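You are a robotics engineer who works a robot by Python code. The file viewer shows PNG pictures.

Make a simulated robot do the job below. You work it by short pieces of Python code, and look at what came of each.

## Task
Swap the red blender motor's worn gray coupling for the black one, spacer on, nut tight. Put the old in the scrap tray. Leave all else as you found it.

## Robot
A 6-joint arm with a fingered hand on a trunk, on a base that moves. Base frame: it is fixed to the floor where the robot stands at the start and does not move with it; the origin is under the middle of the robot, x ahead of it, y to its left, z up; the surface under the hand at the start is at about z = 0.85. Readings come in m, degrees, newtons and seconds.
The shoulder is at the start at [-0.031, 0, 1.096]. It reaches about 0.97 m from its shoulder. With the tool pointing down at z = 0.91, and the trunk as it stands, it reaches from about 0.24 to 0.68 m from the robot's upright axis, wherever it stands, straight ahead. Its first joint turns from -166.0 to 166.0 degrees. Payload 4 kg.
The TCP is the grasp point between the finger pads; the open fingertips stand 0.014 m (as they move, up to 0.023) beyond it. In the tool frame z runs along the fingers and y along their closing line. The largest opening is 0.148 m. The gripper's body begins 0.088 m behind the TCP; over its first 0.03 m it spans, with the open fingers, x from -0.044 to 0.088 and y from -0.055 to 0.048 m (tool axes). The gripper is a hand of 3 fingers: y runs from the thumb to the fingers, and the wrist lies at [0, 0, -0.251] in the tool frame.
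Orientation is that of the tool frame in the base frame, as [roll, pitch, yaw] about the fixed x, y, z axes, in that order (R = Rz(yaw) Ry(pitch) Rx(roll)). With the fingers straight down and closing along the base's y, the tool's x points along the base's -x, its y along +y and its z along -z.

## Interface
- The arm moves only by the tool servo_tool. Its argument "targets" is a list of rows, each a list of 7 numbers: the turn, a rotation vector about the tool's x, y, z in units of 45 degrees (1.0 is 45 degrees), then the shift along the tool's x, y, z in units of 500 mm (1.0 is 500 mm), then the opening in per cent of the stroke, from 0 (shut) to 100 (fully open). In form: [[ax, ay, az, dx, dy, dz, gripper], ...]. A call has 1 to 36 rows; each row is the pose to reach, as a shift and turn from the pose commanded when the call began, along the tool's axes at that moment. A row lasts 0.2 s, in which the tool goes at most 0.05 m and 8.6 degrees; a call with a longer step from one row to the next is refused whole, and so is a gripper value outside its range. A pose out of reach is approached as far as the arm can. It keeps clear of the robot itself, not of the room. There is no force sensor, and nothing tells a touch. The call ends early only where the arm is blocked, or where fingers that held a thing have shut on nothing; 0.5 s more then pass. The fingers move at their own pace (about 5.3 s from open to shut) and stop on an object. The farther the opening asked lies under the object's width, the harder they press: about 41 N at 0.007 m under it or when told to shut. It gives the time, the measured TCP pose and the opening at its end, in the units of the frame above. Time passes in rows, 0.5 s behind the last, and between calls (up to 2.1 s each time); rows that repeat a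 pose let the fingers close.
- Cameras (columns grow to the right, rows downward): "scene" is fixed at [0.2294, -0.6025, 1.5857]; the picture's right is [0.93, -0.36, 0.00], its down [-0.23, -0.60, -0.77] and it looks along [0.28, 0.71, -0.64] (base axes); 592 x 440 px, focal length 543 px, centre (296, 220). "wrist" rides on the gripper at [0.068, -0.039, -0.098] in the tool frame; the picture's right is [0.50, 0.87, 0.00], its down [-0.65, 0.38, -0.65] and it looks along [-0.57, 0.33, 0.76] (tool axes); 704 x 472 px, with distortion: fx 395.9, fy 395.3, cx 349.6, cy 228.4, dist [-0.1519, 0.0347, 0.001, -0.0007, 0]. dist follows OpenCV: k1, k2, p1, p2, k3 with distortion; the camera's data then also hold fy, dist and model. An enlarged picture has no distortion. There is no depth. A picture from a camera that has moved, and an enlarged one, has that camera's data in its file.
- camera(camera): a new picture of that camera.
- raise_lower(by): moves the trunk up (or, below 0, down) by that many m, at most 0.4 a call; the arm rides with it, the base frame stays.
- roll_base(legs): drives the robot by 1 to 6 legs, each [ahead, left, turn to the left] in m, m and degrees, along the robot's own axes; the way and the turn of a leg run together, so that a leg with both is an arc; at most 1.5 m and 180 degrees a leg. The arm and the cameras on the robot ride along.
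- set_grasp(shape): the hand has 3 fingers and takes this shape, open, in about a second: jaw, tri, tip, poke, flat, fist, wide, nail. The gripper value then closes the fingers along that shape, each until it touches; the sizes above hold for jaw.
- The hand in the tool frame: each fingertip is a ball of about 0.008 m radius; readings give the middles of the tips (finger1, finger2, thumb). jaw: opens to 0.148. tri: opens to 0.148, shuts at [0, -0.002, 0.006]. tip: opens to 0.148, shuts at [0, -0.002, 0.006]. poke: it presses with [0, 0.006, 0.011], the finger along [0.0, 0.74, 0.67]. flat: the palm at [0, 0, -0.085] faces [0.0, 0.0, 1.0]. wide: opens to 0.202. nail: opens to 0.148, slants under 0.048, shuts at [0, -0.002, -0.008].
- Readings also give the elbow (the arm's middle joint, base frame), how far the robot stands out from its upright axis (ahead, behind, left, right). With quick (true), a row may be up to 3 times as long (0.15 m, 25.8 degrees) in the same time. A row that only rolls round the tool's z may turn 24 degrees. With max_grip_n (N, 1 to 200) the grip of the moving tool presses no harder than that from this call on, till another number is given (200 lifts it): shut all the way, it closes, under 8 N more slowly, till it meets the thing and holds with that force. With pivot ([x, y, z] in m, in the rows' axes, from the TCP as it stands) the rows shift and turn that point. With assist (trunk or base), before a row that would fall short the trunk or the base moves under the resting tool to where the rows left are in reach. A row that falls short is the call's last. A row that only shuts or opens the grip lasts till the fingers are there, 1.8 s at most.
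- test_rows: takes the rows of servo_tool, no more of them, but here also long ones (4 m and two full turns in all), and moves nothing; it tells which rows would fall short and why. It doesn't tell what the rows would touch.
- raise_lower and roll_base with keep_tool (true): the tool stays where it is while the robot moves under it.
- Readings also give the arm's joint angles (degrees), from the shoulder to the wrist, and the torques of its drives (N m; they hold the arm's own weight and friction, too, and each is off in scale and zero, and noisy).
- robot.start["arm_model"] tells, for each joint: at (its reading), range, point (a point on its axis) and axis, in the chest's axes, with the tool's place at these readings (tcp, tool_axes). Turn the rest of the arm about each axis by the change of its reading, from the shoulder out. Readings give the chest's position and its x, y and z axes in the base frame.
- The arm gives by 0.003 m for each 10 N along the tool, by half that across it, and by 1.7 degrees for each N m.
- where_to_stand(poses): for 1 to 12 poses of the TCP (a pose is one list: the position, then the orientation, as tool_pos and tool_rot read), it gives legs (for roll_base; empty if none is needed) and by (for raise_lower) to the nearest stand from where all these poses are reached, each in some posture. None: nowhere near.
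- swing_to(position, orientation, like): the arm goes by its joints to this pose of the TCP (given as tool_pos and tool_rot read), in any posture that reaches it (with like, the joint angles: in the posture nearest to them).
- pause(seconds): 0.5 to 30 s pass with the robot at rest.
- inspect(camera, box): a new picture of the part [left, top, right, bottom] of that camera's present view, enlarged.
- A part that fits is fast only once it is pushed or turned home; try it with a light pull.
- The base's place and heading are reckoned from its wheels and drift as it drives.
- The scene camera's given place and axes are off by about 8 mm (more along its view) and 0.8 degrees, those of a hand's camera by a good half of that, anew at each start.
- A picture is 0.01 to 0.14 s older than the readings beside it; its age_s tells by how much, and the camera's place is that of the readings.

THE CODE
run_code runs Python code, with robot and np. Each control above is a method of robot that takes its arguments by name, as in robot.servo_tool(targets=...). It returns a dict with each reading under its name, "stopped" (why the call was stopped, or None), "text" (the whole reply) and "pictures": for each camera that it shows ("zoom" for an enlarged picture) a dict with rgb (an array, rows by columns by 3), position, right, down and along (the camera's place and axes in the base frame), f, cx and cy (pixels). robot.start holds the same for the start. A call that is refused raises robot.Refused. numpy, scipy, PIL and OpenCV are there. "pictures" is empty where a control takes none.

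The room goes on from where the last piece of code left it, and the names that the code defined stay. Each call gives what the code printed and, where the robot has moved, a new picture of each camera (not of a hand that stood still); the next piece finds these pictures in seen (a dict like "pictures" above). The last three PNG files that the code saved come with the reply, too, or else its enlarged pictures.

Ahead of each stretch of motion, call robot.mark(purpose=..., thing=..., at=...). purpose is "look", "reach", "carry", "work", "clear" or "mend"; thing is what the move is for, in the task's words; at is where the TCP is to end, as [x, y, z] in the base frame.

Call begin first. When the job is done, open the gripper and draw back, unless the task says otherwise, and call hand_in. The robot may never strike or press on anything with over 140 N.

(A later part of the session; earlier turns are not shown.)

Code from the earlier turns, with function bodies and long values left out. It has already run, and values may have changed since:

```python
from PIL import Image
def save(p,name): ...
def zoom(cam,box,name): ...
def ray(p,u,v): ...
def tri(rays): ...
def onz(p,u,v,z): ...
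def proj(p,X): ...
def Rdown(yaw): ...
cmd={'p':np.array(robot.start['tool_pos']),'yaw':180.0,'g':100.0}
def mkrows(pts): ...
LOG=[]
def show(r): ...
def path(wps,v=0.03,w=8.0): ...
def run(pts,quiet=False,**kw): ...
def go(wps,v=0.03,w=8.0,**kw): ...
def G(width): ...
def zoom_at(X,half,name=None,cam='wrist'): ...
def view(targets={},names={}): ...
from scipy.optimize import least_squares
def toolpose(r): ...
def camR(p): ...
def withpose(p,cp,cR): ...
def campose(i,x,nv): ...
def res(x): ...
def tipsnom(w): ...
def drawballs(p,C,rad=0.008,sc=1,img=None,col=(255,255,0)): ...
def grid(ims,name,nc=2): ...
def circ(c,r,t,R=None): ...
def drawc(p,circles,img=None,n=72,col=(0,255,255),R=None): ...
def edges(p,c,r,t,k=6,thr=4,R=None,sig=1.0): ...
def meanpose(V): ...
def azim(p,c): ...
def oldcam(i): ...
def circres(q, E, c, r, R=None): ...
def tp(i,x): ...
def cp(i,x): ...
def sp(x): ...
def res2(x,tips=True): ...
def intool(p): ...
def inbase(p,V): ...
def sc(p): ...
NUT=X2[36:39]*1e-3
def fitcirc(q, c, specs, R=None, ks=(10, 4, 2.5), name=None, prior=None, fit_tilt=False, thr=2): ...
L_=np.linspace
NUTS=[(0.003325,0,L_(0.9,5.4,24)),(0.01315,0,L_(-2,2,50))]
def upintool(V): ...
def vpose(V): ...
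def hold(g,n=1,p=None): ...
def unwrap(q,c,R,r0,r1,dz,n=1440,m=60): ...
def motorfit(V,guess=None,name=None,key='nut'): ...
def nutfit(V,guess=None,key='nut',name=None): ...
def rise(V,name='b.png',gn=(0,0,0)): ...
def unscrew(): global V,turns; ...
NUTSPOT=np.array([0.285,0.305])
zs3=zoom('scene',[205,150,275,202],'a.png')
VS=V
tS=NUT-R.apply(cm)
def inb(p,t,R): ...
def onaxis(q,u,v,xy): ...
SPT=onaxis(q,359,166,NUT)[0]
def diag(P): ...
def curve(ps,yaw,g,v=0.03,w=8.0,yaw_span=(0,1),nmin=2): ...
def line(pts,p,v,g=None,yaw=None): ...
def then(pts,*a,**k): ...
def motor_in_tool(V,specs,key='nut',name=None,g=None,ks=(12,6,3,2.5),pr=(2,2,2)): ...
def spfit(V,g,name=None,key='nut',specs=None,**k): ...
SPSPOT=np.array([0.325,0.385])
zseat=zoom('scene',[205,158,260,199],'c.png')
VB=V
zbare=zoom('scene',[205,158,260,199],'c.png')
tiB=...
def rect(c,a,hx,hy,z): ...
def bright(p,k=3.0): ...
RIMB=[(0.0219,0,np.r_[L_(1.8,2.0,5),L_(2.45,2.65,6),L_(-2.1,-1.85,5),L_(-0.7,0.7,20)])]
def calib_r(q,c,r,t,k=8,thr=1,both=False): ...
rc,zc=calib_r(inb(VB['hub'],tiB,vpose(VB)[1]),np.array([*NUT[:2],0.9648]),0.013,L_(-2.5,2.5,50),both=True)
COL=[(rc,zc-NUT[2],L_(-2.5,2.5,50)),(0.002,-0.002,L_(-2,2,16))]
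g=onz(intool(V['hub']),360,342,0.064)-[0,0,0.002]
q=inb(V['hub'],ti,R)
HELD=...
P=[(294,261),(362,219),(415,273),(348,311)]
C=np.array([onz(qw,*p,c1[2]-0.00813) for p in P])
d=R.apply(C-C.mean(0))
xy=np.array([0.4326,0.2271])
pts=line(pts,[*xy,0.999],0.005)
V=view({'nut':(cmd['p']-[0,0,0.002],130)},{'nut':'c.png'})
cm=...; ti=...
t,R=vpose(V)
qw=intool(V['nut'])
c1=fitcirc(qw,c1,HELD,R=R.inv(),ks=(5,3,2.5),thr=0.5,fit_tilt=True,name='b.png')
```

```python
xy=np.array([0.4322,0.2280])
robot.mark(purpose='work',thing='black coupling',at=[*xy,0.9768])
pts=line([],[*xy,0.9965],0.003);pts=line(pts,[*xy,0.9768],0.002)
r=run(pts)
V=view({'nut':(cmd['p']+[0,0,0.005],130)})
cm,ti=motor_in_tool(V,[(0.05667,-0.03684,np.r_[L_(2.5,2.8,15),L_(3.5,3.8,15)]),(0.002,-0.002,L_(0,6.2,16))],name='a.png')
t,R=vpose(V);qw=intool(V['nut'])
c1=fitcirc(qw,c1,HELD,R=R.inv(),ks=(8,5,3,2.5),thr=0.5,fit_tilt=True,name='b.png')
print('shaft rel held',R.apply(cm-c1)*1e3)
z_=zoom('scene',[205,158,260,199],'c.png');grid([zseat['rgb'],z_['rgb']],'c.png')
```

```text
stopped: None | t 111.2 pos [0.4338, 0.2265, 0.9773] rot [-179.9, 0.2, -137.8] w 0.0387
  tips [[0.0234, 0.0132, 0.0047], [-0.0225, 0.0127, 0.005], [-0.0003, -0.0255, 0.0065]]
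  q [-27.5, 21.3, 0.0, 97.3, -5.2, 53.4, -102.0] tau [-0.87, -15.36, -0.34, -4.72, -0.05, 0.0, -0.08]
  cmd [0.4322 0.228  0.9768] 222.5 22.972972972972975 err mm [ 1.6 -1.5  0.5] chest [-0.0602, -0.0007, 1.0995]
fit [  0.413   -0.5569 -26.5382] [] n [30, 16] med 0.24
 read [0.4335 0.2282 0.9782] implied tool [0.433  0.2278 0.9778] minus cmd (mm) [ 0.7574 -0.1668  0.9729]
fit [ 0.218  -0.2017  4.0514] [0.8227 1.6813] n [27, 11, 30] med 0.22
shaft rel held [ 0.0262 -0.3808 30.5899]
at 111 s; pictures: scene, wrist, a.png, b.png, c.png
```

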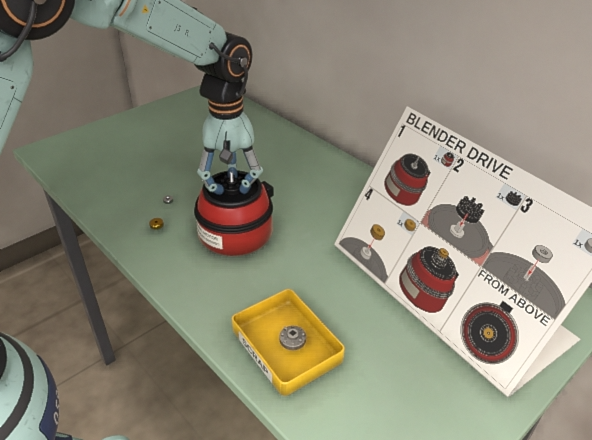

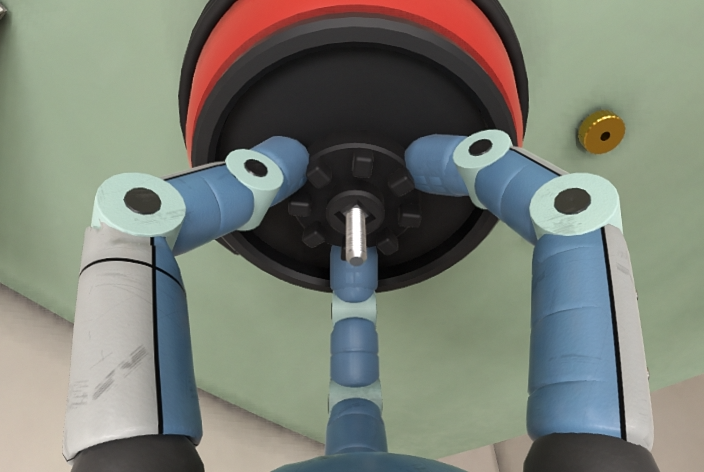

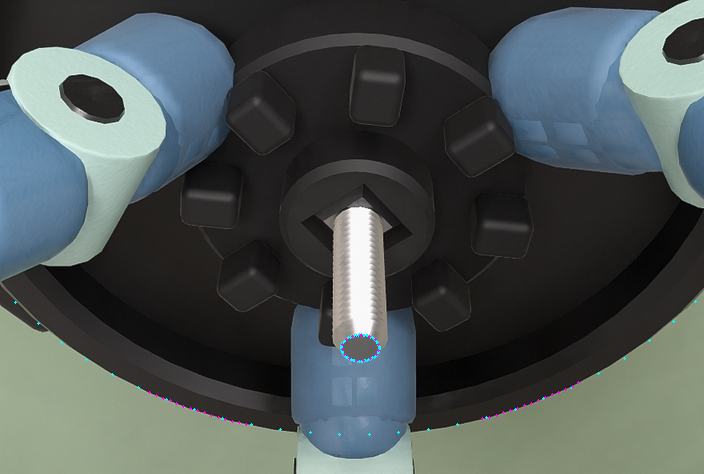

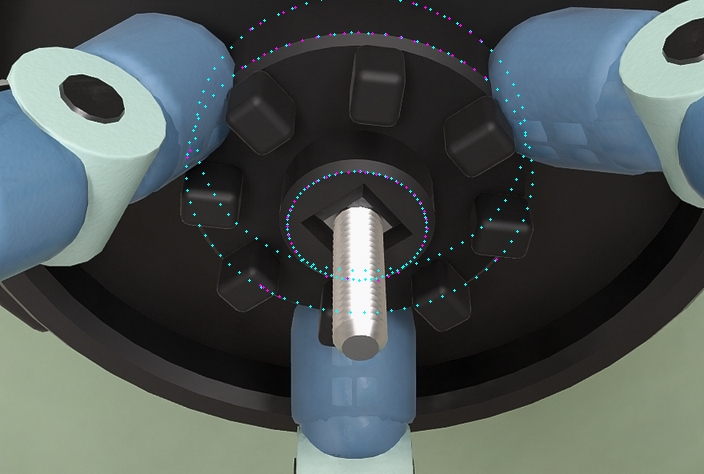

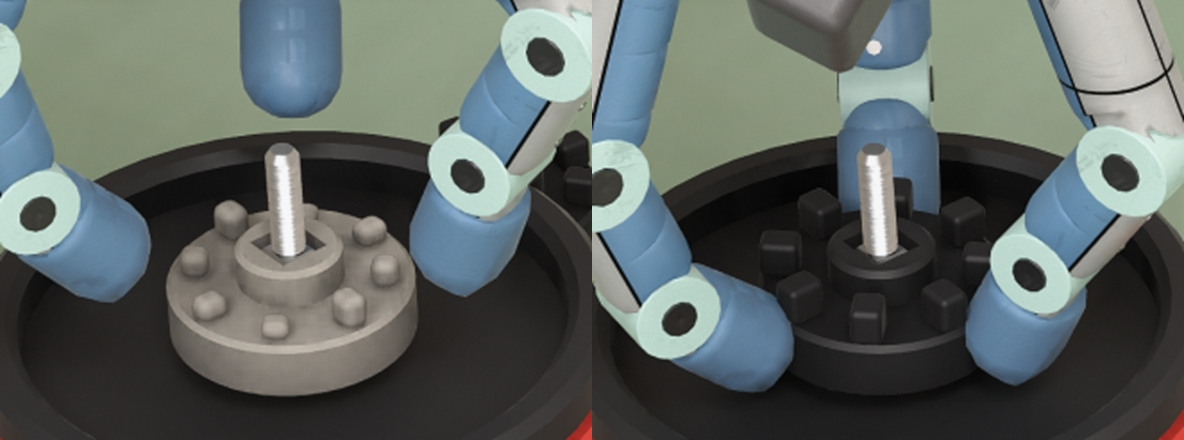

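```python
robot.mark(purpose='clear',thing='black coupling',at=[*xy,1.03])
pts=hold(G(0.053),1);pts=line(pts,[*xy,0.995],0.009);pts=line(pts,[*xy,1.03],0.018)
r=run(pts)
zoom('scene',[205,158,260,199],'c.png')
r=robot.set_grasp(shape='nail');cmd['g']=100;LOG.append((dict(cmd),r))
robot.mark(purpose='reach',thing='spacer',at=[*SPSPOT,0.848])
pts=curve([[0.385,0.297,1.027],[0.335,0.37,0.98],[*SPSPOT,0.92],[*SPSPOT,0.885]],221.5,G(0.030),v=0.02)
pts=line(pts,[*SPSPOT,0.872],0.005)
r=run(pts,max_grip_n=5)
V=view({'nut':([*SPSPOT,0.857],90)},{'nut':'b.png'})
q=inb(VS['nut'],tS,vpose(VS)[1])
calib_r(q,SPT,0.0102,np.r_[L_(-1.5,1.5,30)],k=3);calib_r(q,SPT,0.0041,np.r_[L_(0.8,2.2,15),L_(-2.2,-0.8,15)],k=3);calib_r(q,SPT-[0,0,0.0007],0.0109,np.r_[L_(1.6,2.3,15),L_(-2.3,-1.6,15)],k=3)
```

```text
stopped: None | t 113.5 pos [0.4331, 0.2283, 1.0288] rot [-180.0, 0.2, -137.8] w 0.0544
  tips [[0.0304, 0.0165, 0.0051], [-0.0301, 0.0168, 0.0052], [0.0001, -0.0351, 0.0066]]
  q [-28.0, 17.9, 0.0, 93.4, -4.8, 60.7, -102.2] tau [-0.85, -15.53, -0.36, -6.88, 0.0, 0.04, -0.07]
  cmd [0.4322 0.228  1.03  ] 222.5 35.810810810810814 err mm [ 0.9  0.3 -1.2] chest [-0.06, -0.0006, 1.0995]
stopped: None | t 118.4 pos [0.3246, 0.3835, 0.8722] rot [-179.9, 0.0, -138.3] w 0.031
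  tips [[0.0198, 0.0118, -0.0078], [-0.0202, 0.012, -0.008], [-0.0009, -0.0231, -0.0084]]
  q [-48.0, 33.8, 0.0, 99.2, -10.4, 41.5, -76.3] tau [-2.14, -18.83, -0.5, -5.05, -0.1, -0.14, -0.02]
  cmd [0.325 0.385 0.872] 221.5 20.27027027027027 err mm [-0.4 -1.5  0.2] chest [-0.0599, -0.0005, 1.0995]
code14:30: RuntimeWarning: invalid value encountered in divide
  A=proj(q,circ(c,r,t,R));T=proj(q,circ(c,r,t+1e-3,R))-A;T/=np.linalg.norm(T,axis=1)[:,None]
r 10.075631869244946 z 0.9893377503225887 30 0.6452614641737895
r 4.325737995432792 z 0.9893377503225887 24 0.8754464238625184
r 11.283337403797761 z 0.9886377503225887 30 0.6508963548319711
at 118 s; pictures: scene, wrist, c.png, b.png
```

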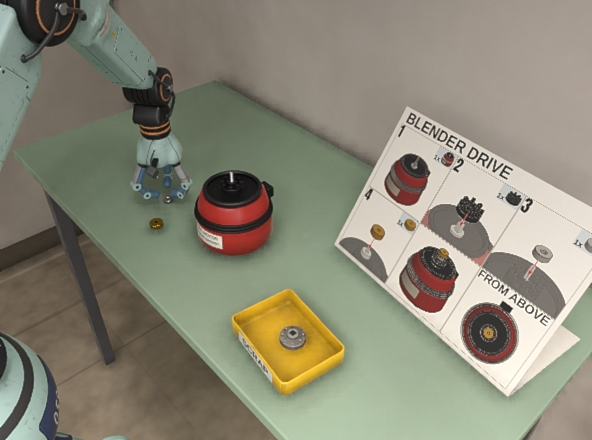

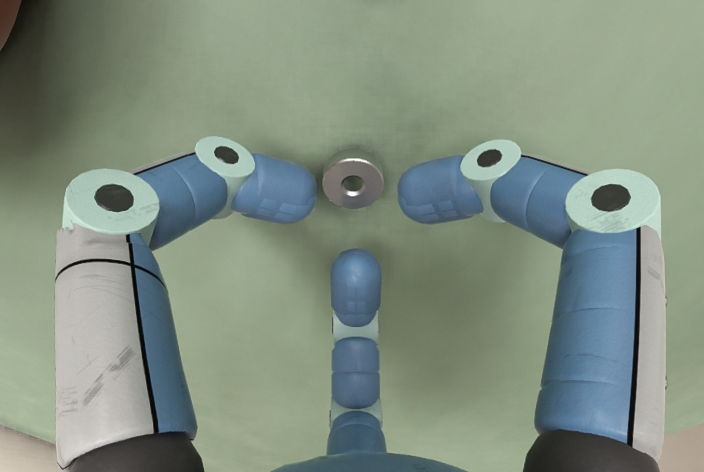

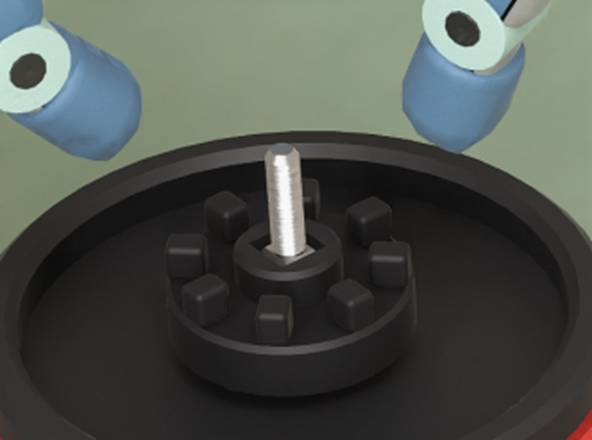

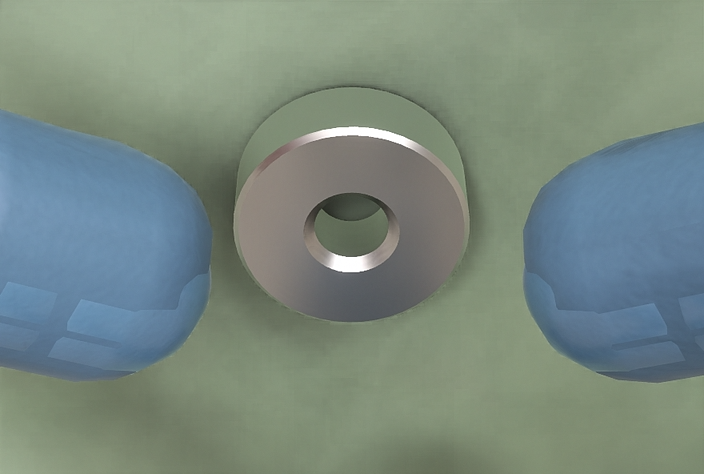

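```python
t,R=vpose(V);q=intool(V['nut'])
g=onz(q,352,233,0.0145);print(g*1e3,t)
qb=inb(V['nut'],t,R);cb_=t+R.apply(g)
r1,_=calib_r(qb,cb_,0.0103,L_(-1.0,1.0,30),k=5);r2,_=calib_r(qb,cb_,0.0044,L_(0,6.2,40),k=5)
SPH=[(r1,0,L_(-0.6,0.6,16)),(r2,0,L_(0,6.2,40))]
d=R.apply(g);print(d*1e3)
assert np.hypot(*d[:2])<0.004
sxy=cmd['p'][:2]+d[:2]*0.8
pts=line([],[*sxy,0.854],0.006);pts=line(pts,[*sxy,0.848],0.002)
pts+=[(pts[-1][0],cmd['yaw'],0)]*2
r=run(pts,max_grip_n=5)
robot.mark(purpose='carry',thing='spacer',at=[0.4324,0.2272,0.984])
r=run(line([],[*sxy,0.868],0.007))
V=view({'nut':(cmd['p']+[0,0,0.008],110)},{'nut':'a.png','shand':'c.png'})
cs=spfit(V,np.array([0,0,-0.008]),'b.png')
```

```text
[-1.0408 -0.267  14.5   ] [0.3261 0.3842 0.8722]
r 10.505724695631413 z 0.8577339233901422 29 0.4559938566909203
r 4.47671168835659 z 0.8577339233901422 40 0.5248069504672108
[  0.9887   0.4675 -14.4986]
stopped: None | t 121.2 pos [0.3257, 0.3845, 0.8488] rot [-179.9, 0.0, -138.3] w 0.0202
  tips [[0.0143, 0.0076, -0.0095], [-0.0143, 0.0083, -0.0092], [0.0002, -0.0168, -0.0086]]
  q [-47.6, 36.3, 0.0, 99.2, -10.9, 38.9, -75.9] tau [-2.22, -16.89, -0.54, -4.81, -0.01, 0.03, 0.03]
  cmd [0.3258 0.3854 0.848 ] 221.5 0 err mm [-0.0909 -0.874   0.8   ] chest [-0.0601, -0.0008, 1.0995]
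stopped: None | t 122.3 pos [0.3254, 0.3853, 0.8686] rot [-179.9, 0.0, -138.3] w 0.0194
  tips [[0.0154, 0.0081, -0.0085], [-0.0143, 0.0083, -0.0092], [0.0002, -0.0168, -0.0086]]
  q [-48.0, 34.3, 0.0, 99.1, -10.4, 41.1, -76.2] tau [-1.07, -18.32, -0.61, -5.87, -0.01, 0.07, -0.07]
  cmd [0.3258 0.3854 0.868 ] 221.5 0 err mm [-0.3909 -0.074   0.6   ] chest [-0.06, -0.0006, 1.0995]
fit [ 0.1309 -0.7375 -9.0461] [] n [16, 40] med 0.29
at 122 s; pictures: scene, wrist, a.png, c.png, b.png
```

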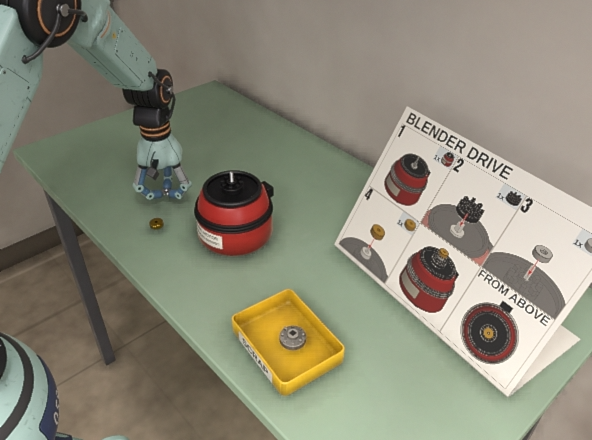

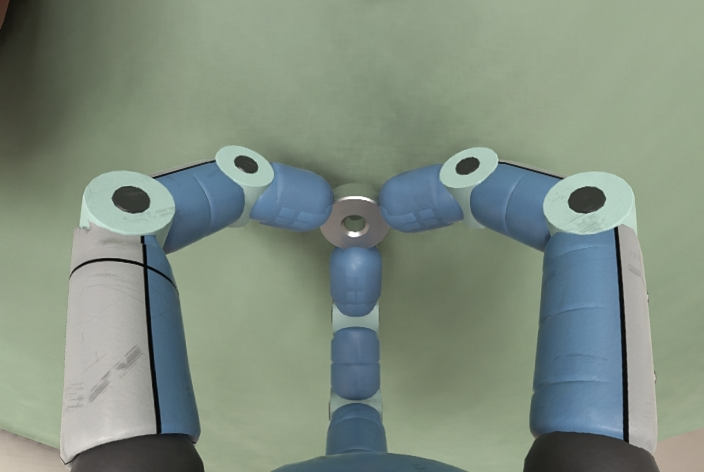

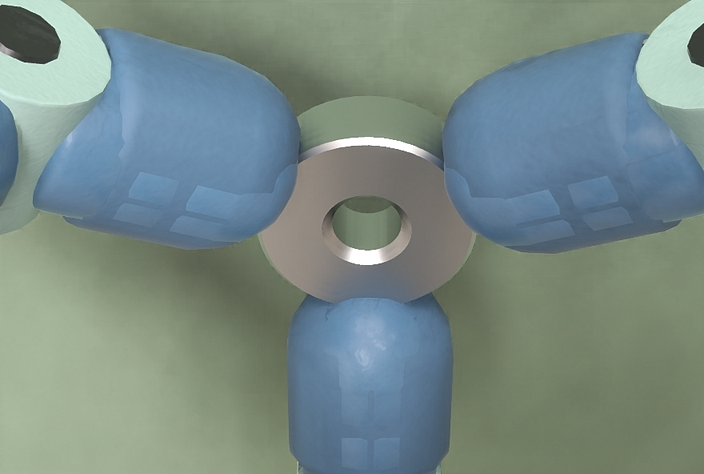

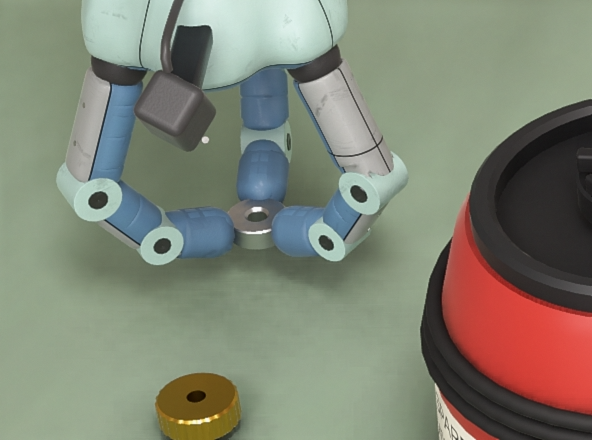

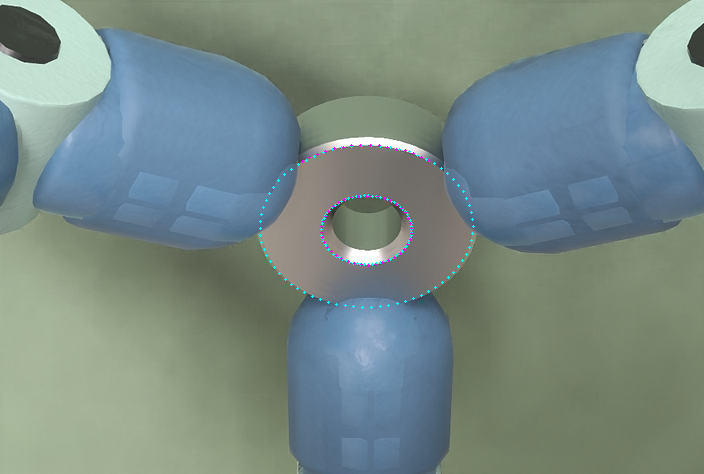

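```python
xy=np.array([0.4324,0.2272])-vpose(V)[1].apply(cs)[:2]*0.7;print(xy)
pts=curve([[*sxy,0.92],[0.34,0.363,0.985],[0.385,0.297,1.028],[xy[0]-0.004,xy[1]+0.006,1.03]],221.5,0,v=0.022)
pts=line(pts,[*xy,1.024],0.005)
r=run(pts)
V=view({'nut':(NUT,130),'wide':(NUT-[0,0,0.02],190)},{'nut':'c.png'})
WS=[(0.05667,-0.03684,np.r_[L_(1.3,1.7,15),L_(-1.7,-1.3,15)]),(0.002,-0.002,L_(0,6.2,16))]
t,R=vpose(V)
cm,ti=motor_in_tool(V,WS,key='wide',name='a.png',ks=(6,3,2.5))
cs=spfit(V,cs,'b.png');print('shaft rel held',R.apply(cm-cs)*1e3)
```

```text
[0.4321 0.2276]
stopped: None | t 126.0 pos [0.4317, 0.227, 1.0236] rot [-179.9, 0.0, -138.3] w 0.0194
  tips [[0.0154, 0.0081, -0.0085], [-0.0143, 0.0083, -0.0092], [0.0002, -0.0168, -0.0086]]
  q [-27.9, 18.2, 0.0, 94.1, -5.0, 59.9, -101.6] tau [-1.37, -16.76, -0.29, -6.68, -0.1, -0.11, 0.02]
  cmd [0.4321 0.2276 1.024 ] 221.5 0 err mm [-0.4484 -0.6299 -0.4   ] chest [-0.0599, -0.0006, 1.0995]
fit [-0.051   0.1353 19.1882] [] n [29, 14] med 0.21
 read [0.434  0.2275 1.0222] implied tool [0.433  0.2271 1.0235] minus cmd (mm) [ 0.8282 -0.5548 -0.4999]
fit [ 0.1279 -0.7519 -9.0841] [] n [15, 40] med 0.28
shaft rel held [ -0.3947   0.6997 -28.2754]
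at 126 s; pictures: scene, wrist, c.png, a.png, b.png
```

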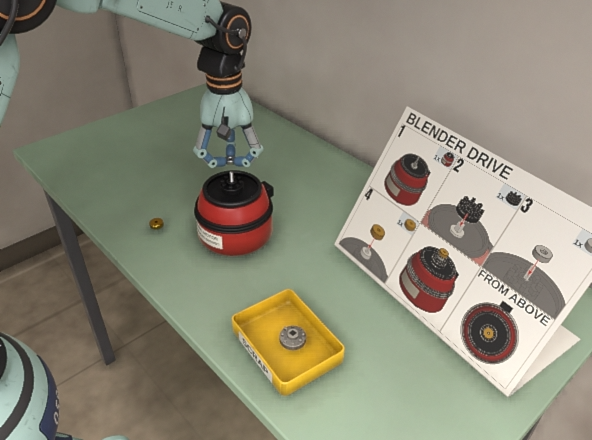

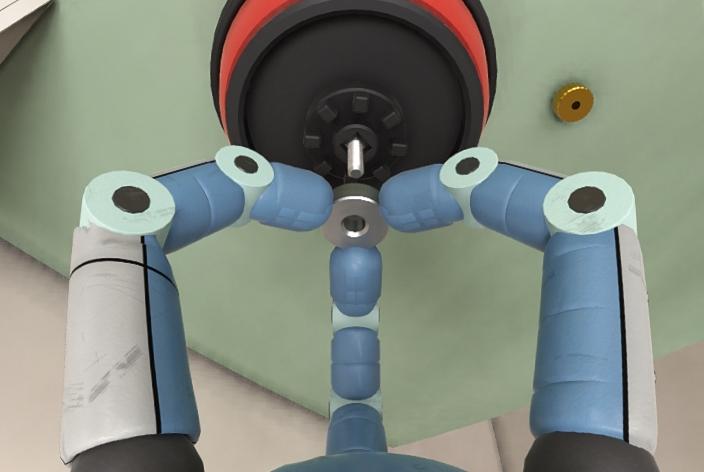

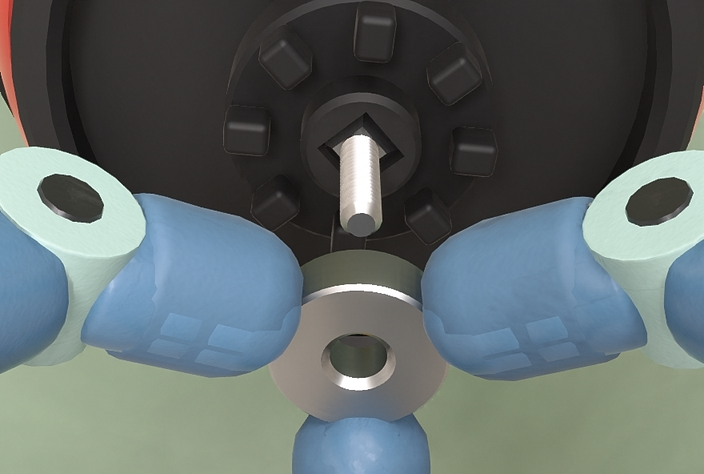

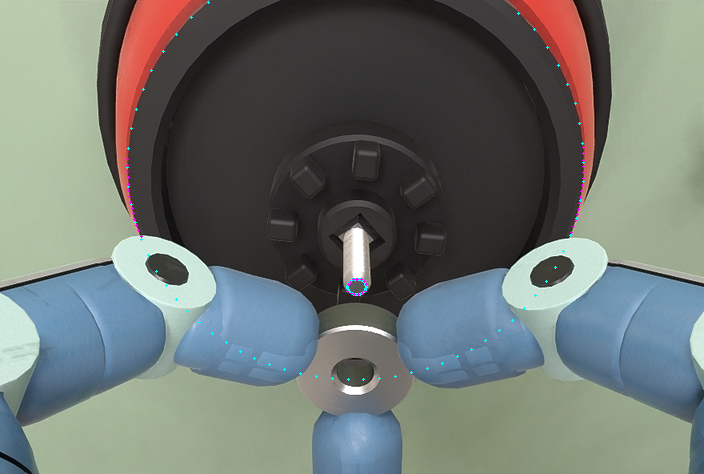

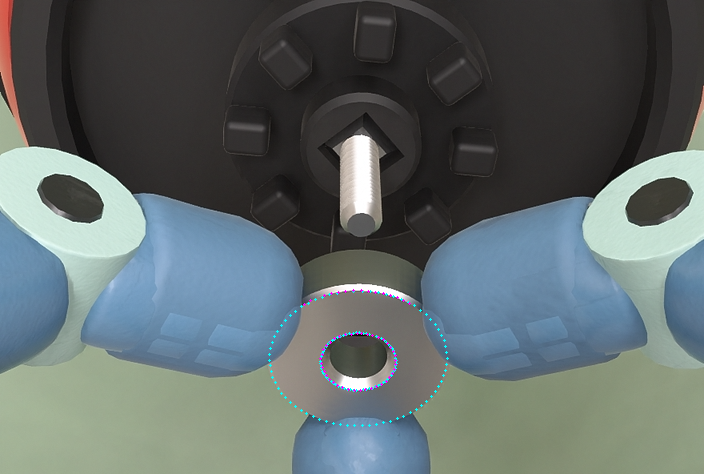

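```python
xy=xy+np.array([-0.0003,0.0006])
pts=line([],[*xy,1.008],0.005);pts=line(pts,[*xy,1.0025],0.002)
r=run(pts)
V=view({'nut':(NUT,130),'wide':(NUT-[0,0,0.02],200)})
WS2=[(0.05667,-0.03684,np.r_[L_(1.25,1.6,15),L_(-1.6,-1.25,15),L_(2.6,2.9,10),L_(-2.9,-2.6,10)])]
t,R=vpose(V)
cm,ti=motor_in_tool(V,WS2,key='wide',name='a.png',ks=(6,3,2.5))
cs=spfit(V,cs,'b.png');print('shaft rel held',R.apply(cm-cs)*1e3)
zoom('scene',[205,150,260,191],'c.png');
```

```text
stopped: None | t 127.7 pos [0.4333, 0.2276, 1.0011] rot [-179.9, 0.0, -138.3] w 0.0194
  tips [[0.0154, 0.0081, -0.0085], [-0.0143, 0.0083, -0.0092], [0.0002, -0.0168, -0.0086]]
  q [-27.7, 19.6, 0.0, 95.7, -5.2, 56.8, -101.4] tau [-1.15, -16.53, -0.17, -6.49, 0.0, -0.11, -0.08]
  cmd [0.4318 0.2282 1.0025] 221.5 0 err mm [ 1.4516 -0.6299 -1.4   ] chest [-0.06, -0.0006, 1.0995]
fit [ 2.1909 -0.2891 -4.7921] [] n [33] med 0.25
 read [0.4339 0.2271 0.9999] implied tool [0.4344 0.2288 0.9995] minus cmd (mm) [ 2.5672  0.5863 -2.9832]
fit [ 0.0036 -0.5119 -8.9183] [] n [16, 39] med 0.04
shaft rel held [-1.7723 -1.3041 -4.1252]
at 128 s; pictures: scene, wrist, a.png, b.png, c.png
```

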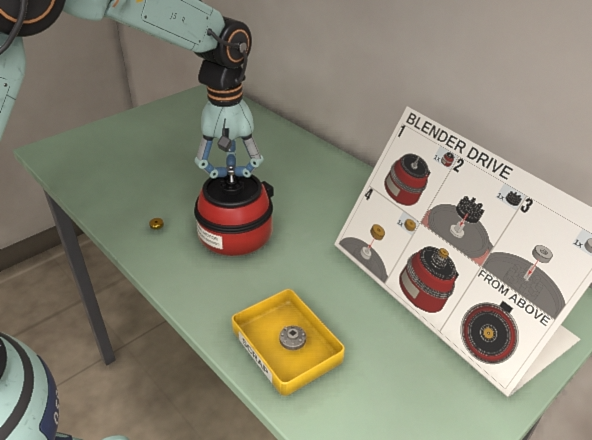

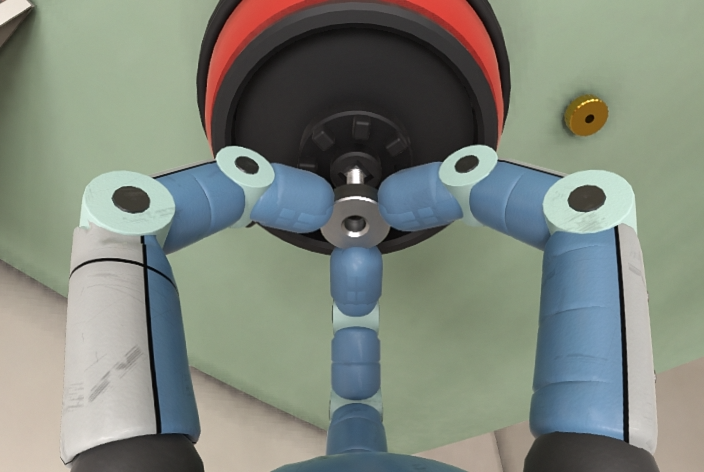

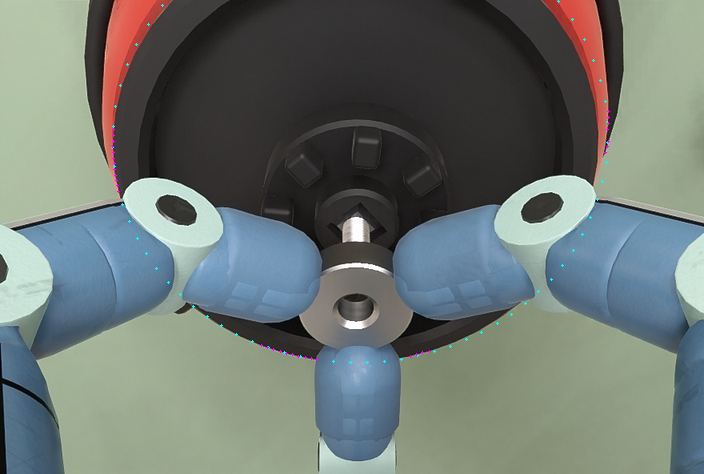

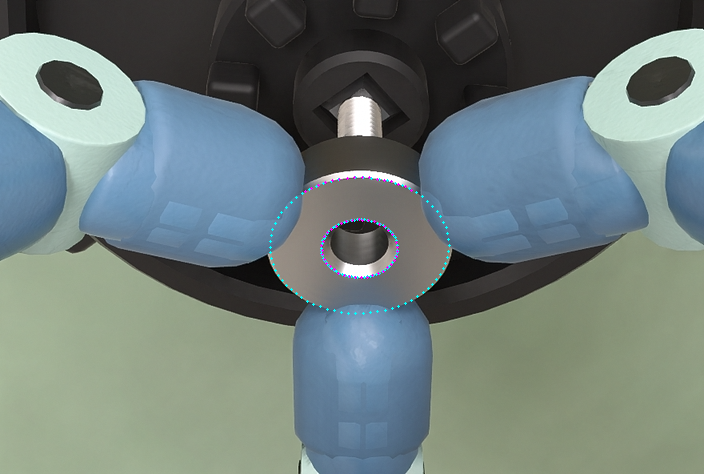

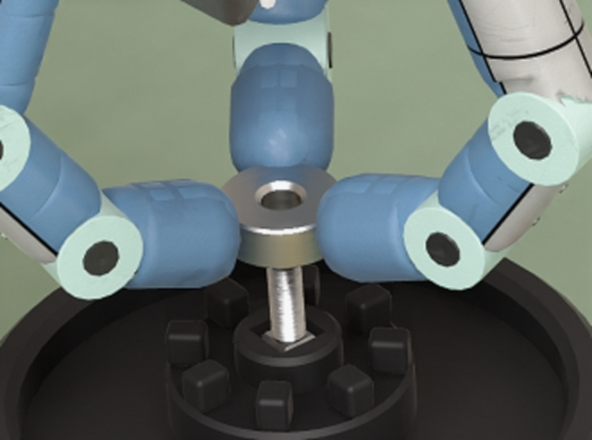

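```python
WS2=[(0.05667,-0.03684,np.r_[L_(1.25,1.6,15),L_(-1.6,-1.25,15),L_(2.4,2.85,14),L_(-2.85,-2.4,14)])]
cm,ti=motor_in_tool(V,WS2,key='wide',name='a.png',ks=(3,2.5),g=np.array([0,-0.0005,-0.0028]))
print('shaft rel held',R.apply(cm-cs)*1e3)
z_=zoom('scene',[205,150,260,191],'c.png')
print(onaxis(sc(z_),279.5,196,NUT), onaxis(sc(zbare),282,150,NUT))
print(tri([ray(sc(z_),279.5,196),ray(inb(V['nut'],ti,R),359.5,247)]))
```

```text
fit [ 0.0047 -0.2028 -2.5008] [] n [54] med 0.04
 read [0.4339 0.2271 0.9999] implied tool [0.4328 0.2273 1.0018] minus cmd (mm) [ 0.991  -0.9283 -0.6899]
shaft rel held [-0.1961  0.2105 -6.4185]
(array([0.433 , 0.2271, 1.0104]), [np.float64(5.248925094374338e-05), np.float64(5.2489250943635485e-05)]) (array([0.433 , 0.2271, 1.0021]), [np.float64(2.9336153430896296e-05), np.float64(2.9336153430993532e-05)])
(array([0.433 , 0.2268, 1.0106]), [np.float64(3.545563357873358e-05), np.float64(3.545563357875127e-05)])
at 128 s; pictures: a.png, c.png
```

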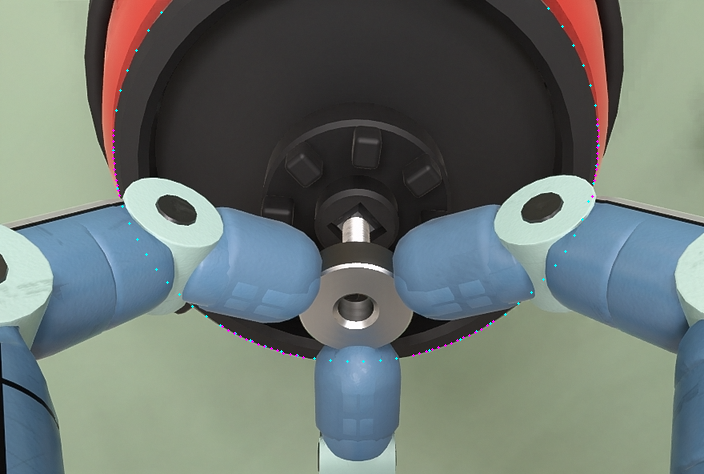

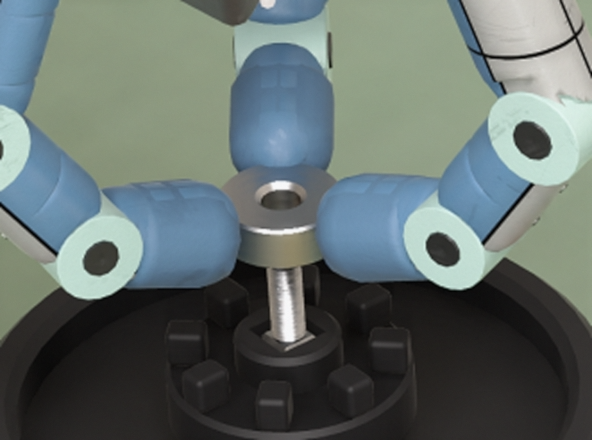

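```python
xy=xy+np.array([-0.0001,0.0001])
r=run(line([],[*xy,0.9825],0.0022))
V=view({'nut':(NUT-[0,0,0.01],130)},{'nut':'b.png'})
cs=spfit(V,cs,'b.png')
zoom('scene',[205,158,260,199],'c.png');
```

```text
stopped: None | t 130.0 pos [0.4325, 0.2291, 0.9822] rot [-179.9, 0.0, -138.3] w 0.0189
  tips [[0.0138, 0.008, -0.009], [-0.0143, 0.0083, -0.0092], [0.0002, -0.0168, -0.0086]]
  q [-27.7, 21.0, 0.0, 96.9, -5.4, 54.2, -101.1] tau [-0.79, -16.06, -0.3, -6.57, 0.0, -0.15, -0.05]
  cmd [0.4317 0.2283 0.9825] 221.5 0 err mm [ 0.7516  0.7701 -0.3   ] chest [-0.0599, -0.0006, 1.0995]
fit [-0.8426 -0.4113 -7.817 ] [] n [16, 29] med 0.27
at 130 s; pictures: scene, wrist, b.png, c.png
```

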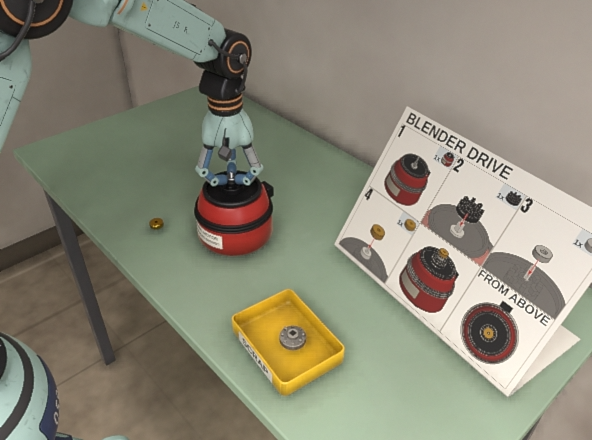

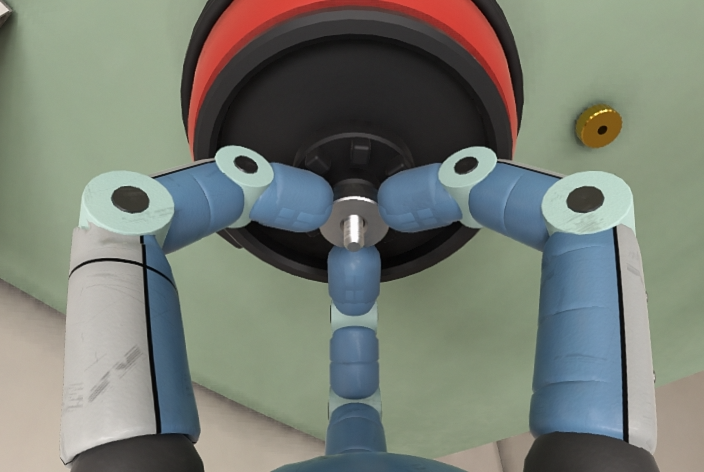

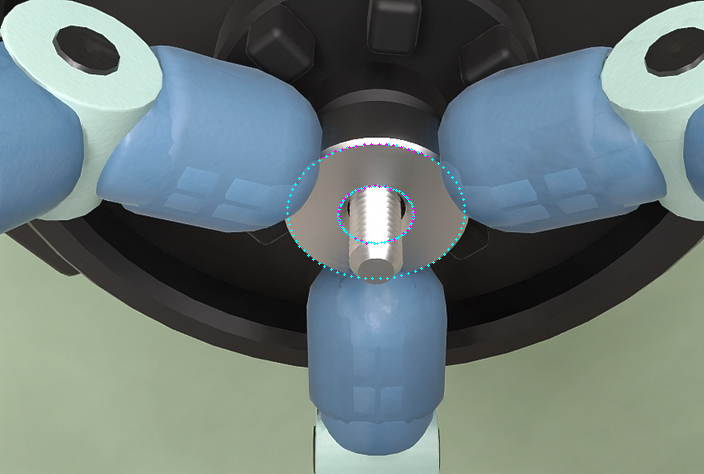

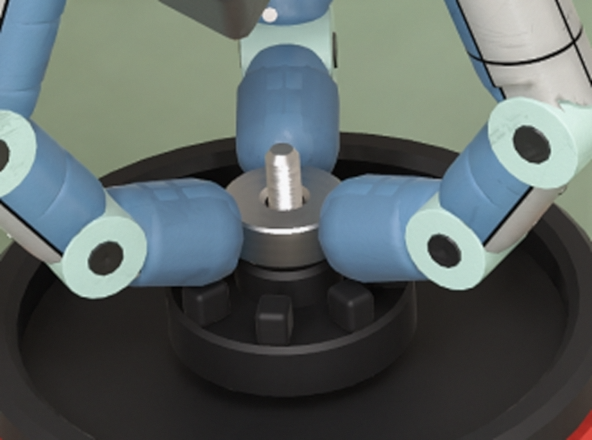

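```python
robot.mark(purpose='clear',thing='spacer',at=[*xy,1.035])
pts=hold(G(0.033),1);pts=line(pts,[*xy,0.998],0.008);pts=line(pts,[*xy,1.035],0.019)
r=run(pts)
z_=zoom('scene',[205,150,275,202],'c.png');grid([zs3['rgb'],z_['rgb']],'c.png')
r=robot.set_grasp(shape='jaw');cmd['g']=100;LOG.append((dict(cmd),r))
robot.mark(purpose='reach',thing='nut',at=[*NUTSPOT,0.8645])
pts=curve([[0.36,0.266,1.033],[0.298,0.298,0.985],[*NUTSPOT,0.93],[*NUTSPOT,0.90]],221.5,G(0.04),v=0.022)
pts=line(pts,[*NUTSPOT,0.888],0.006)
r=run(pts,max_grip_n=12)
V=view({'nut':([*NUTSPOT,0.8637],110)})
t,R=vpose(V);c=nutfit(V,R.inv().apply(np.array([0.2872,0.3049,0.8637])-t),name='b.png');print(R.apply(c)*1e3)
```

```text
stopped: None | t 132.1 pos [0.4318, 0.2283, 1.0358] rot [-179.9, 0.0, -138.3] w 0.0324
  tips [[0.0216, 0.012, -0.0077], [-0.0205, 0.0119, -0.0072], [-0.0005, -0.0243, -0.009]]
  q [-28.2, 17.4, 0.0, 93.3, -5.0, 61.5, -101.4] tau [-0.22, -15.85, -0.27, -7.38, 0.01, 0.05, -0.05]
  cmd [0.4317 0.2283 1.035 ] 221.5 22.2972972972973 err mm [ 0.0516 -0.0299  0.8   ] chest [-0.06, -0.0006, 1.0995]
stopped: None | t 136.2 pos [0.2847, 0.3048, 0.8861] rot [-179.9, 0.0, -138.3] w 0.0405
  tips [[0.0245, 0.0141, 0.0057], [-0.0247, 0.0135, 0.0059], [-0.0003, -0.0271, 0.0065]]
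  q [-45.0, 22.9, 0.0, 117.2, -11.7, 34.1, -77.3] tau [-1.59, -15.35, -0.3, -4.59, -0.07, -0.09, 0.01]
  cmd [0.285 0.305 0.888] 221.5 27.027027027027028 err mm [-0.3 -0.2 -1.9] chest [-0.0599, -0.0005, 1.0995]
fit [-1.7515 -1.7101 22.1304] [] n [24] med 0.16
fit [-1.5533 -1.8365 21.7793] [] n [24, 47] med 0.02
  tool [0.2865 0.306  0.8859] nut base [288.933  305.6132 864.0989]
[  2.41    -0.3846 -21.7754]
at 136 s; pictures: scene, wrist, c.png, b.png
```

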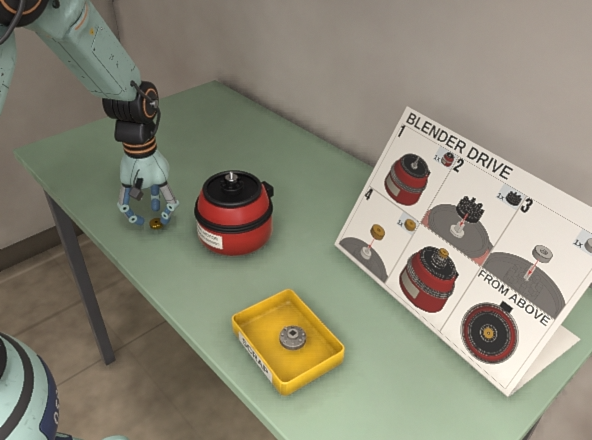

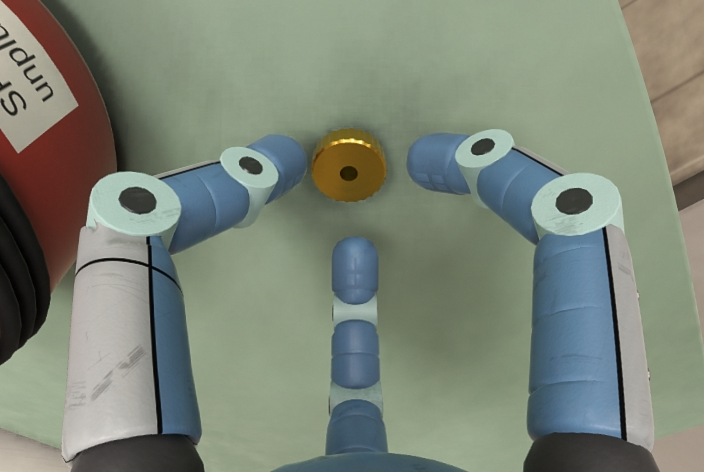

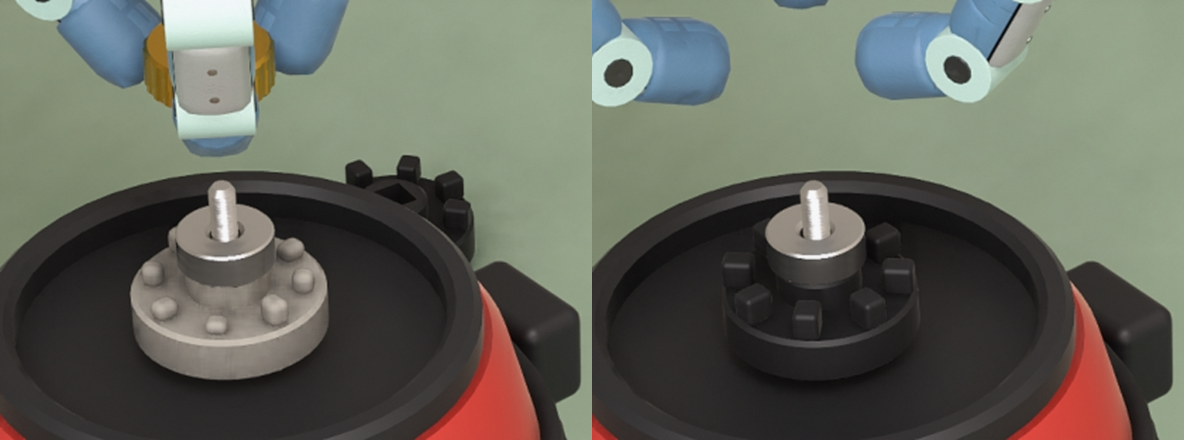

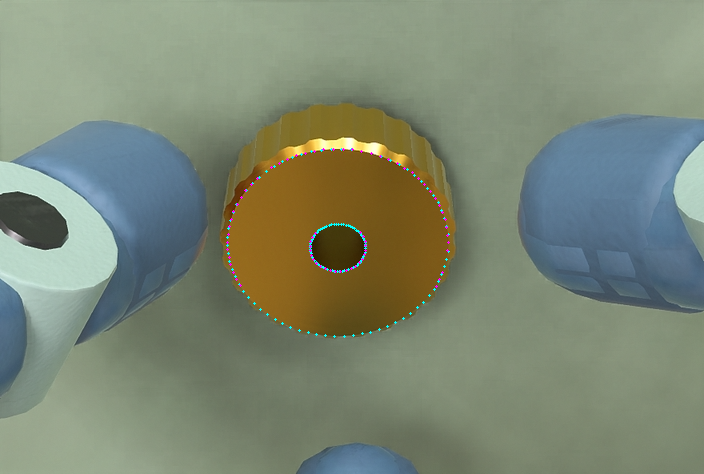

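```python
nxy=NUTSPOT+[0.0017,-0.0003]
pts=line([],[*nxy,0.870],0.006);pts=line(pts,[*nxy,0.8652],0.0025)
pts+=[(pts[-1][0],cmd['yaw'],G(0.02))]*2
r=run(pts,max_grip_n=12)
xy=np.array([0.4322,0.2276])
robot.mark(purpose='carry',thing='nut',at=[*xy,1.008])
pts=line([],[*nxy,0.88],0.008)
pts=then(pts,[[*nxy,0.92],[0.30,0.297,0.99],[0.365,0.263,1.043],[xy[0]-0.005,xy[1]+0.003,1.047]],286,cmd['g'],v=0.025,yaw_span=(0.42,1))
pts=line(pts,[*xy,1.04],0.005)
r=run(pts)
V=view({'nut':(NUT+[0,0,0.012],130),'wide':(NUT-[0,0,0.02],180)},{'nut':'c.png'})
t,R=vpose(V)
c=nutfit(V,[0,0,0],name='b.png')
c=fitcirc(intool(V['nut']),c,NUTS,R=R.inv(),ks=(2.5,),fit_tilt=True)
cm,ti=motor_in_tool(V,WS,key='wide',name='a.png',ks=(5,3,2.5))
print('shaft rel held',R.apply(cm-c)*1e3)
```

```text
stopped: None | t 138.8 pos [0.2868, 0.3034, 0.8646] rot [-179.9, 0.0, -138.3] w 0.0257
  tips [[0.0163, 0.0094, 0.0047], [-0.0167, 0.0084, 0.0047], [0.0, -0.0202, 0.0048]]
  q [-44.4, 25.6, 0.0, 117.2, -12.5, 31.4, -76.9] tau [-1.45, -15.69, -0.36, -4.53, -0.04, -0.05, -0.02]
  cmd [0.2867 0.3047 0.8652] 221.5 13.513513513513514 err mm [ 0.1 -1.3 -0.6] chest [-0.0599, -0.0006, 1.0995]
stopped: None | t 142.9 pos [0.4329, 0.2278, 1.04] rot [-180.0, 0.1, -74.1] w 0.0258
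  tips [[0.0167, 0.0091, 0.005], [-0.0146, 0.0103, 0.0053], [0.0, -0.0202, 0.0048]]
  q [-28.0, 17.2, 0.0, 92.8, -4.6, 62.1, -166.1] tau [-0.96, -16.7, -0.48, -6.82, -0.1, -0.15, 0.02]
  cmd [0.4322 0.2276 1.04  ] 286.0 13.513513513513514 err mm [0.7 0.2 0. ] chest [-0.0599, -0.0006, 1.0995]
fit [ 0.5196 -1.0979  0.0424] [] n [24] med 0.05
fit [ 0.9387 -1.3366 -0.5288] [] n [24, 36] med 0.26
  tool [0.4344 0.2288 1.0383] nut base [ 435.9628  228.2801 1038.7931]
fit [ 0.4417 -1.0422  0.1988] [0.8767 0.4533] n [24, 33] med 0.1
fit [ 2.6914  0.4399 32.2987] [] n [23, 7] med 0.42
 read [0.4344 0.2288 1.0383] implied tool [0.4327 0.2298 1.0366] minus cmd (mm) [ 0.4896  2.2069 -3.3848]
shaft rel held [ -0.846   -2.5148 -32.1032]
at 143 s; pictures: scene, wrist, c.png, b.png, a.png
```

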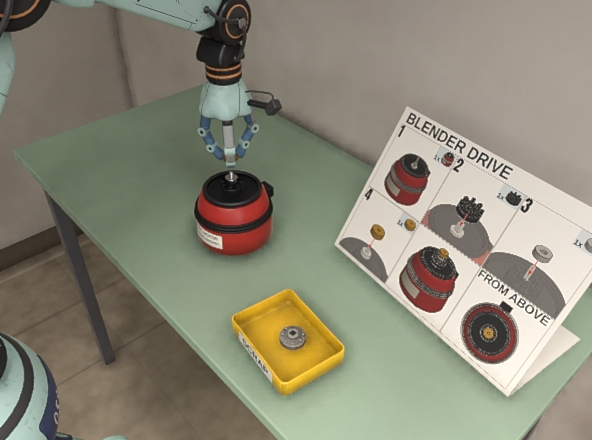

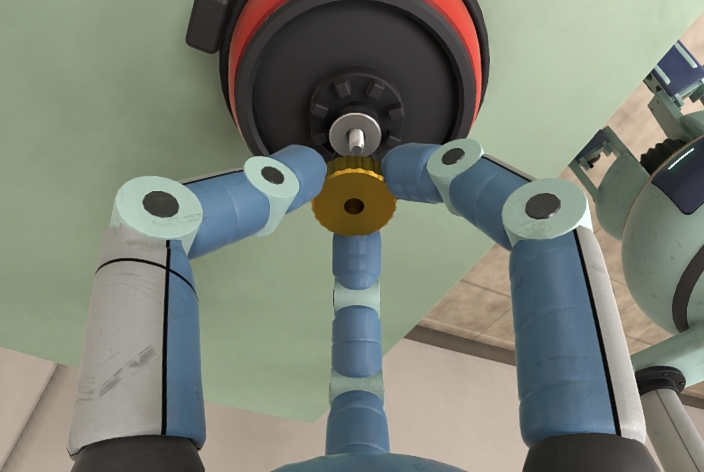

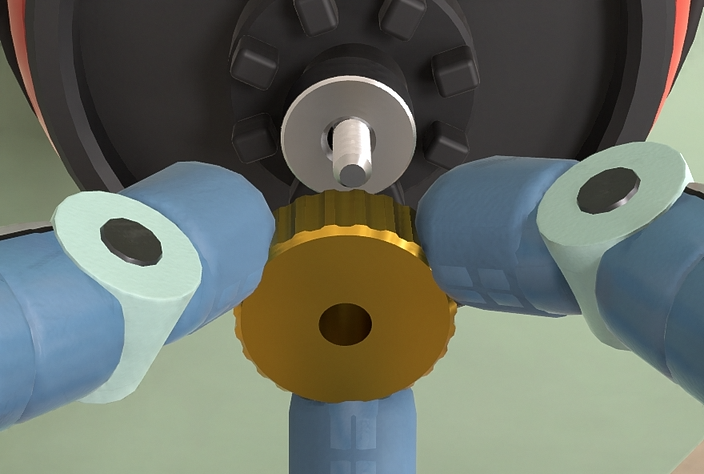

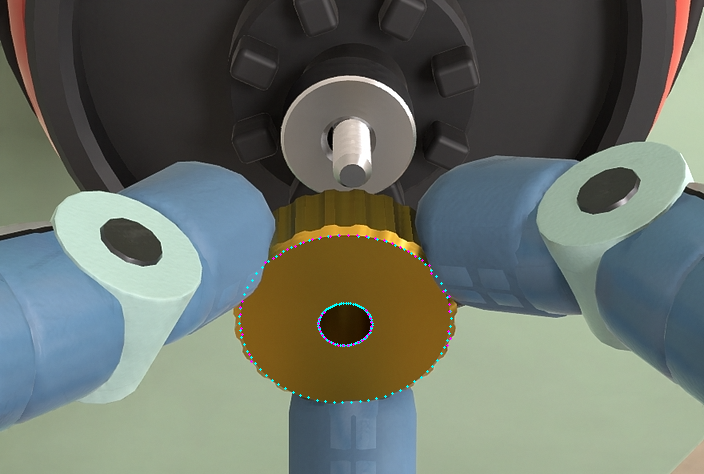

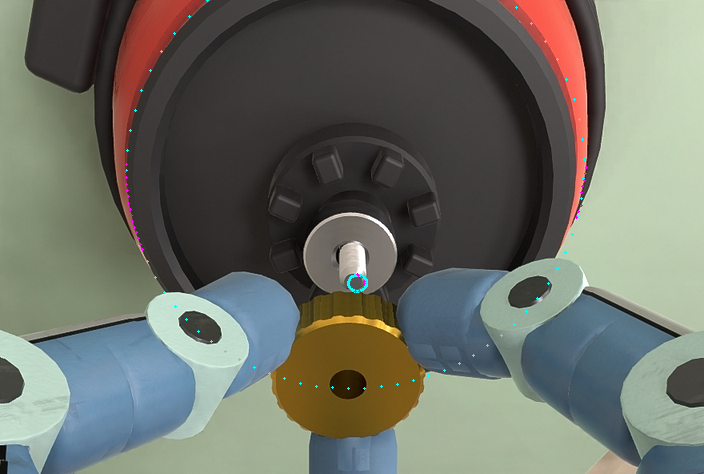

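```python
def darkmask(p):
    q=dict(p);q['rgb']=np.repeat(np.clip(p['rgb'][...,:1],0,135),3,2);return q
V['wd']=darkmask(V['wide'])
g=onz(intool(V['nut']),352.5,175.5,0.0372)-[0,0,0.002]
cm,ti=motor_in_tool(V,[(0.05667,-0.03684,np.r_[L_(1.3,1.95,20),L_(-1.95,-1.3,20)]),(0.002,-0.002,L_(-2,2,16))],key='wd',name='a.png',ks=(3,2.5),g=g)
print('shaft rel held',R.apply(cm-c)*1e3)
z_=zoom('scene',[205,140,260,181],'c.png')
im=drawc(sc(z_),[(ti+R.apply(c)-[0,0,0.001],0.0144),(ti+R.apply(c)-[0,0,0.0105],0.0144)]);Image.fromarray(im).save('c.png')
```

```text
fit [ 0.8737  0.4086 35.573 ] [] n [37, 15] med 0.2
 read [0.4344 0.2288 1.0383] implied tool [0.4332 0.228  1.0399] minus cmd (mm) [ 0.964   0.445  -0.1141]
shaft rel held [ -1.3204  -0.7529 -35.3739]
at 143 s; pictures: a.png, c.png
```

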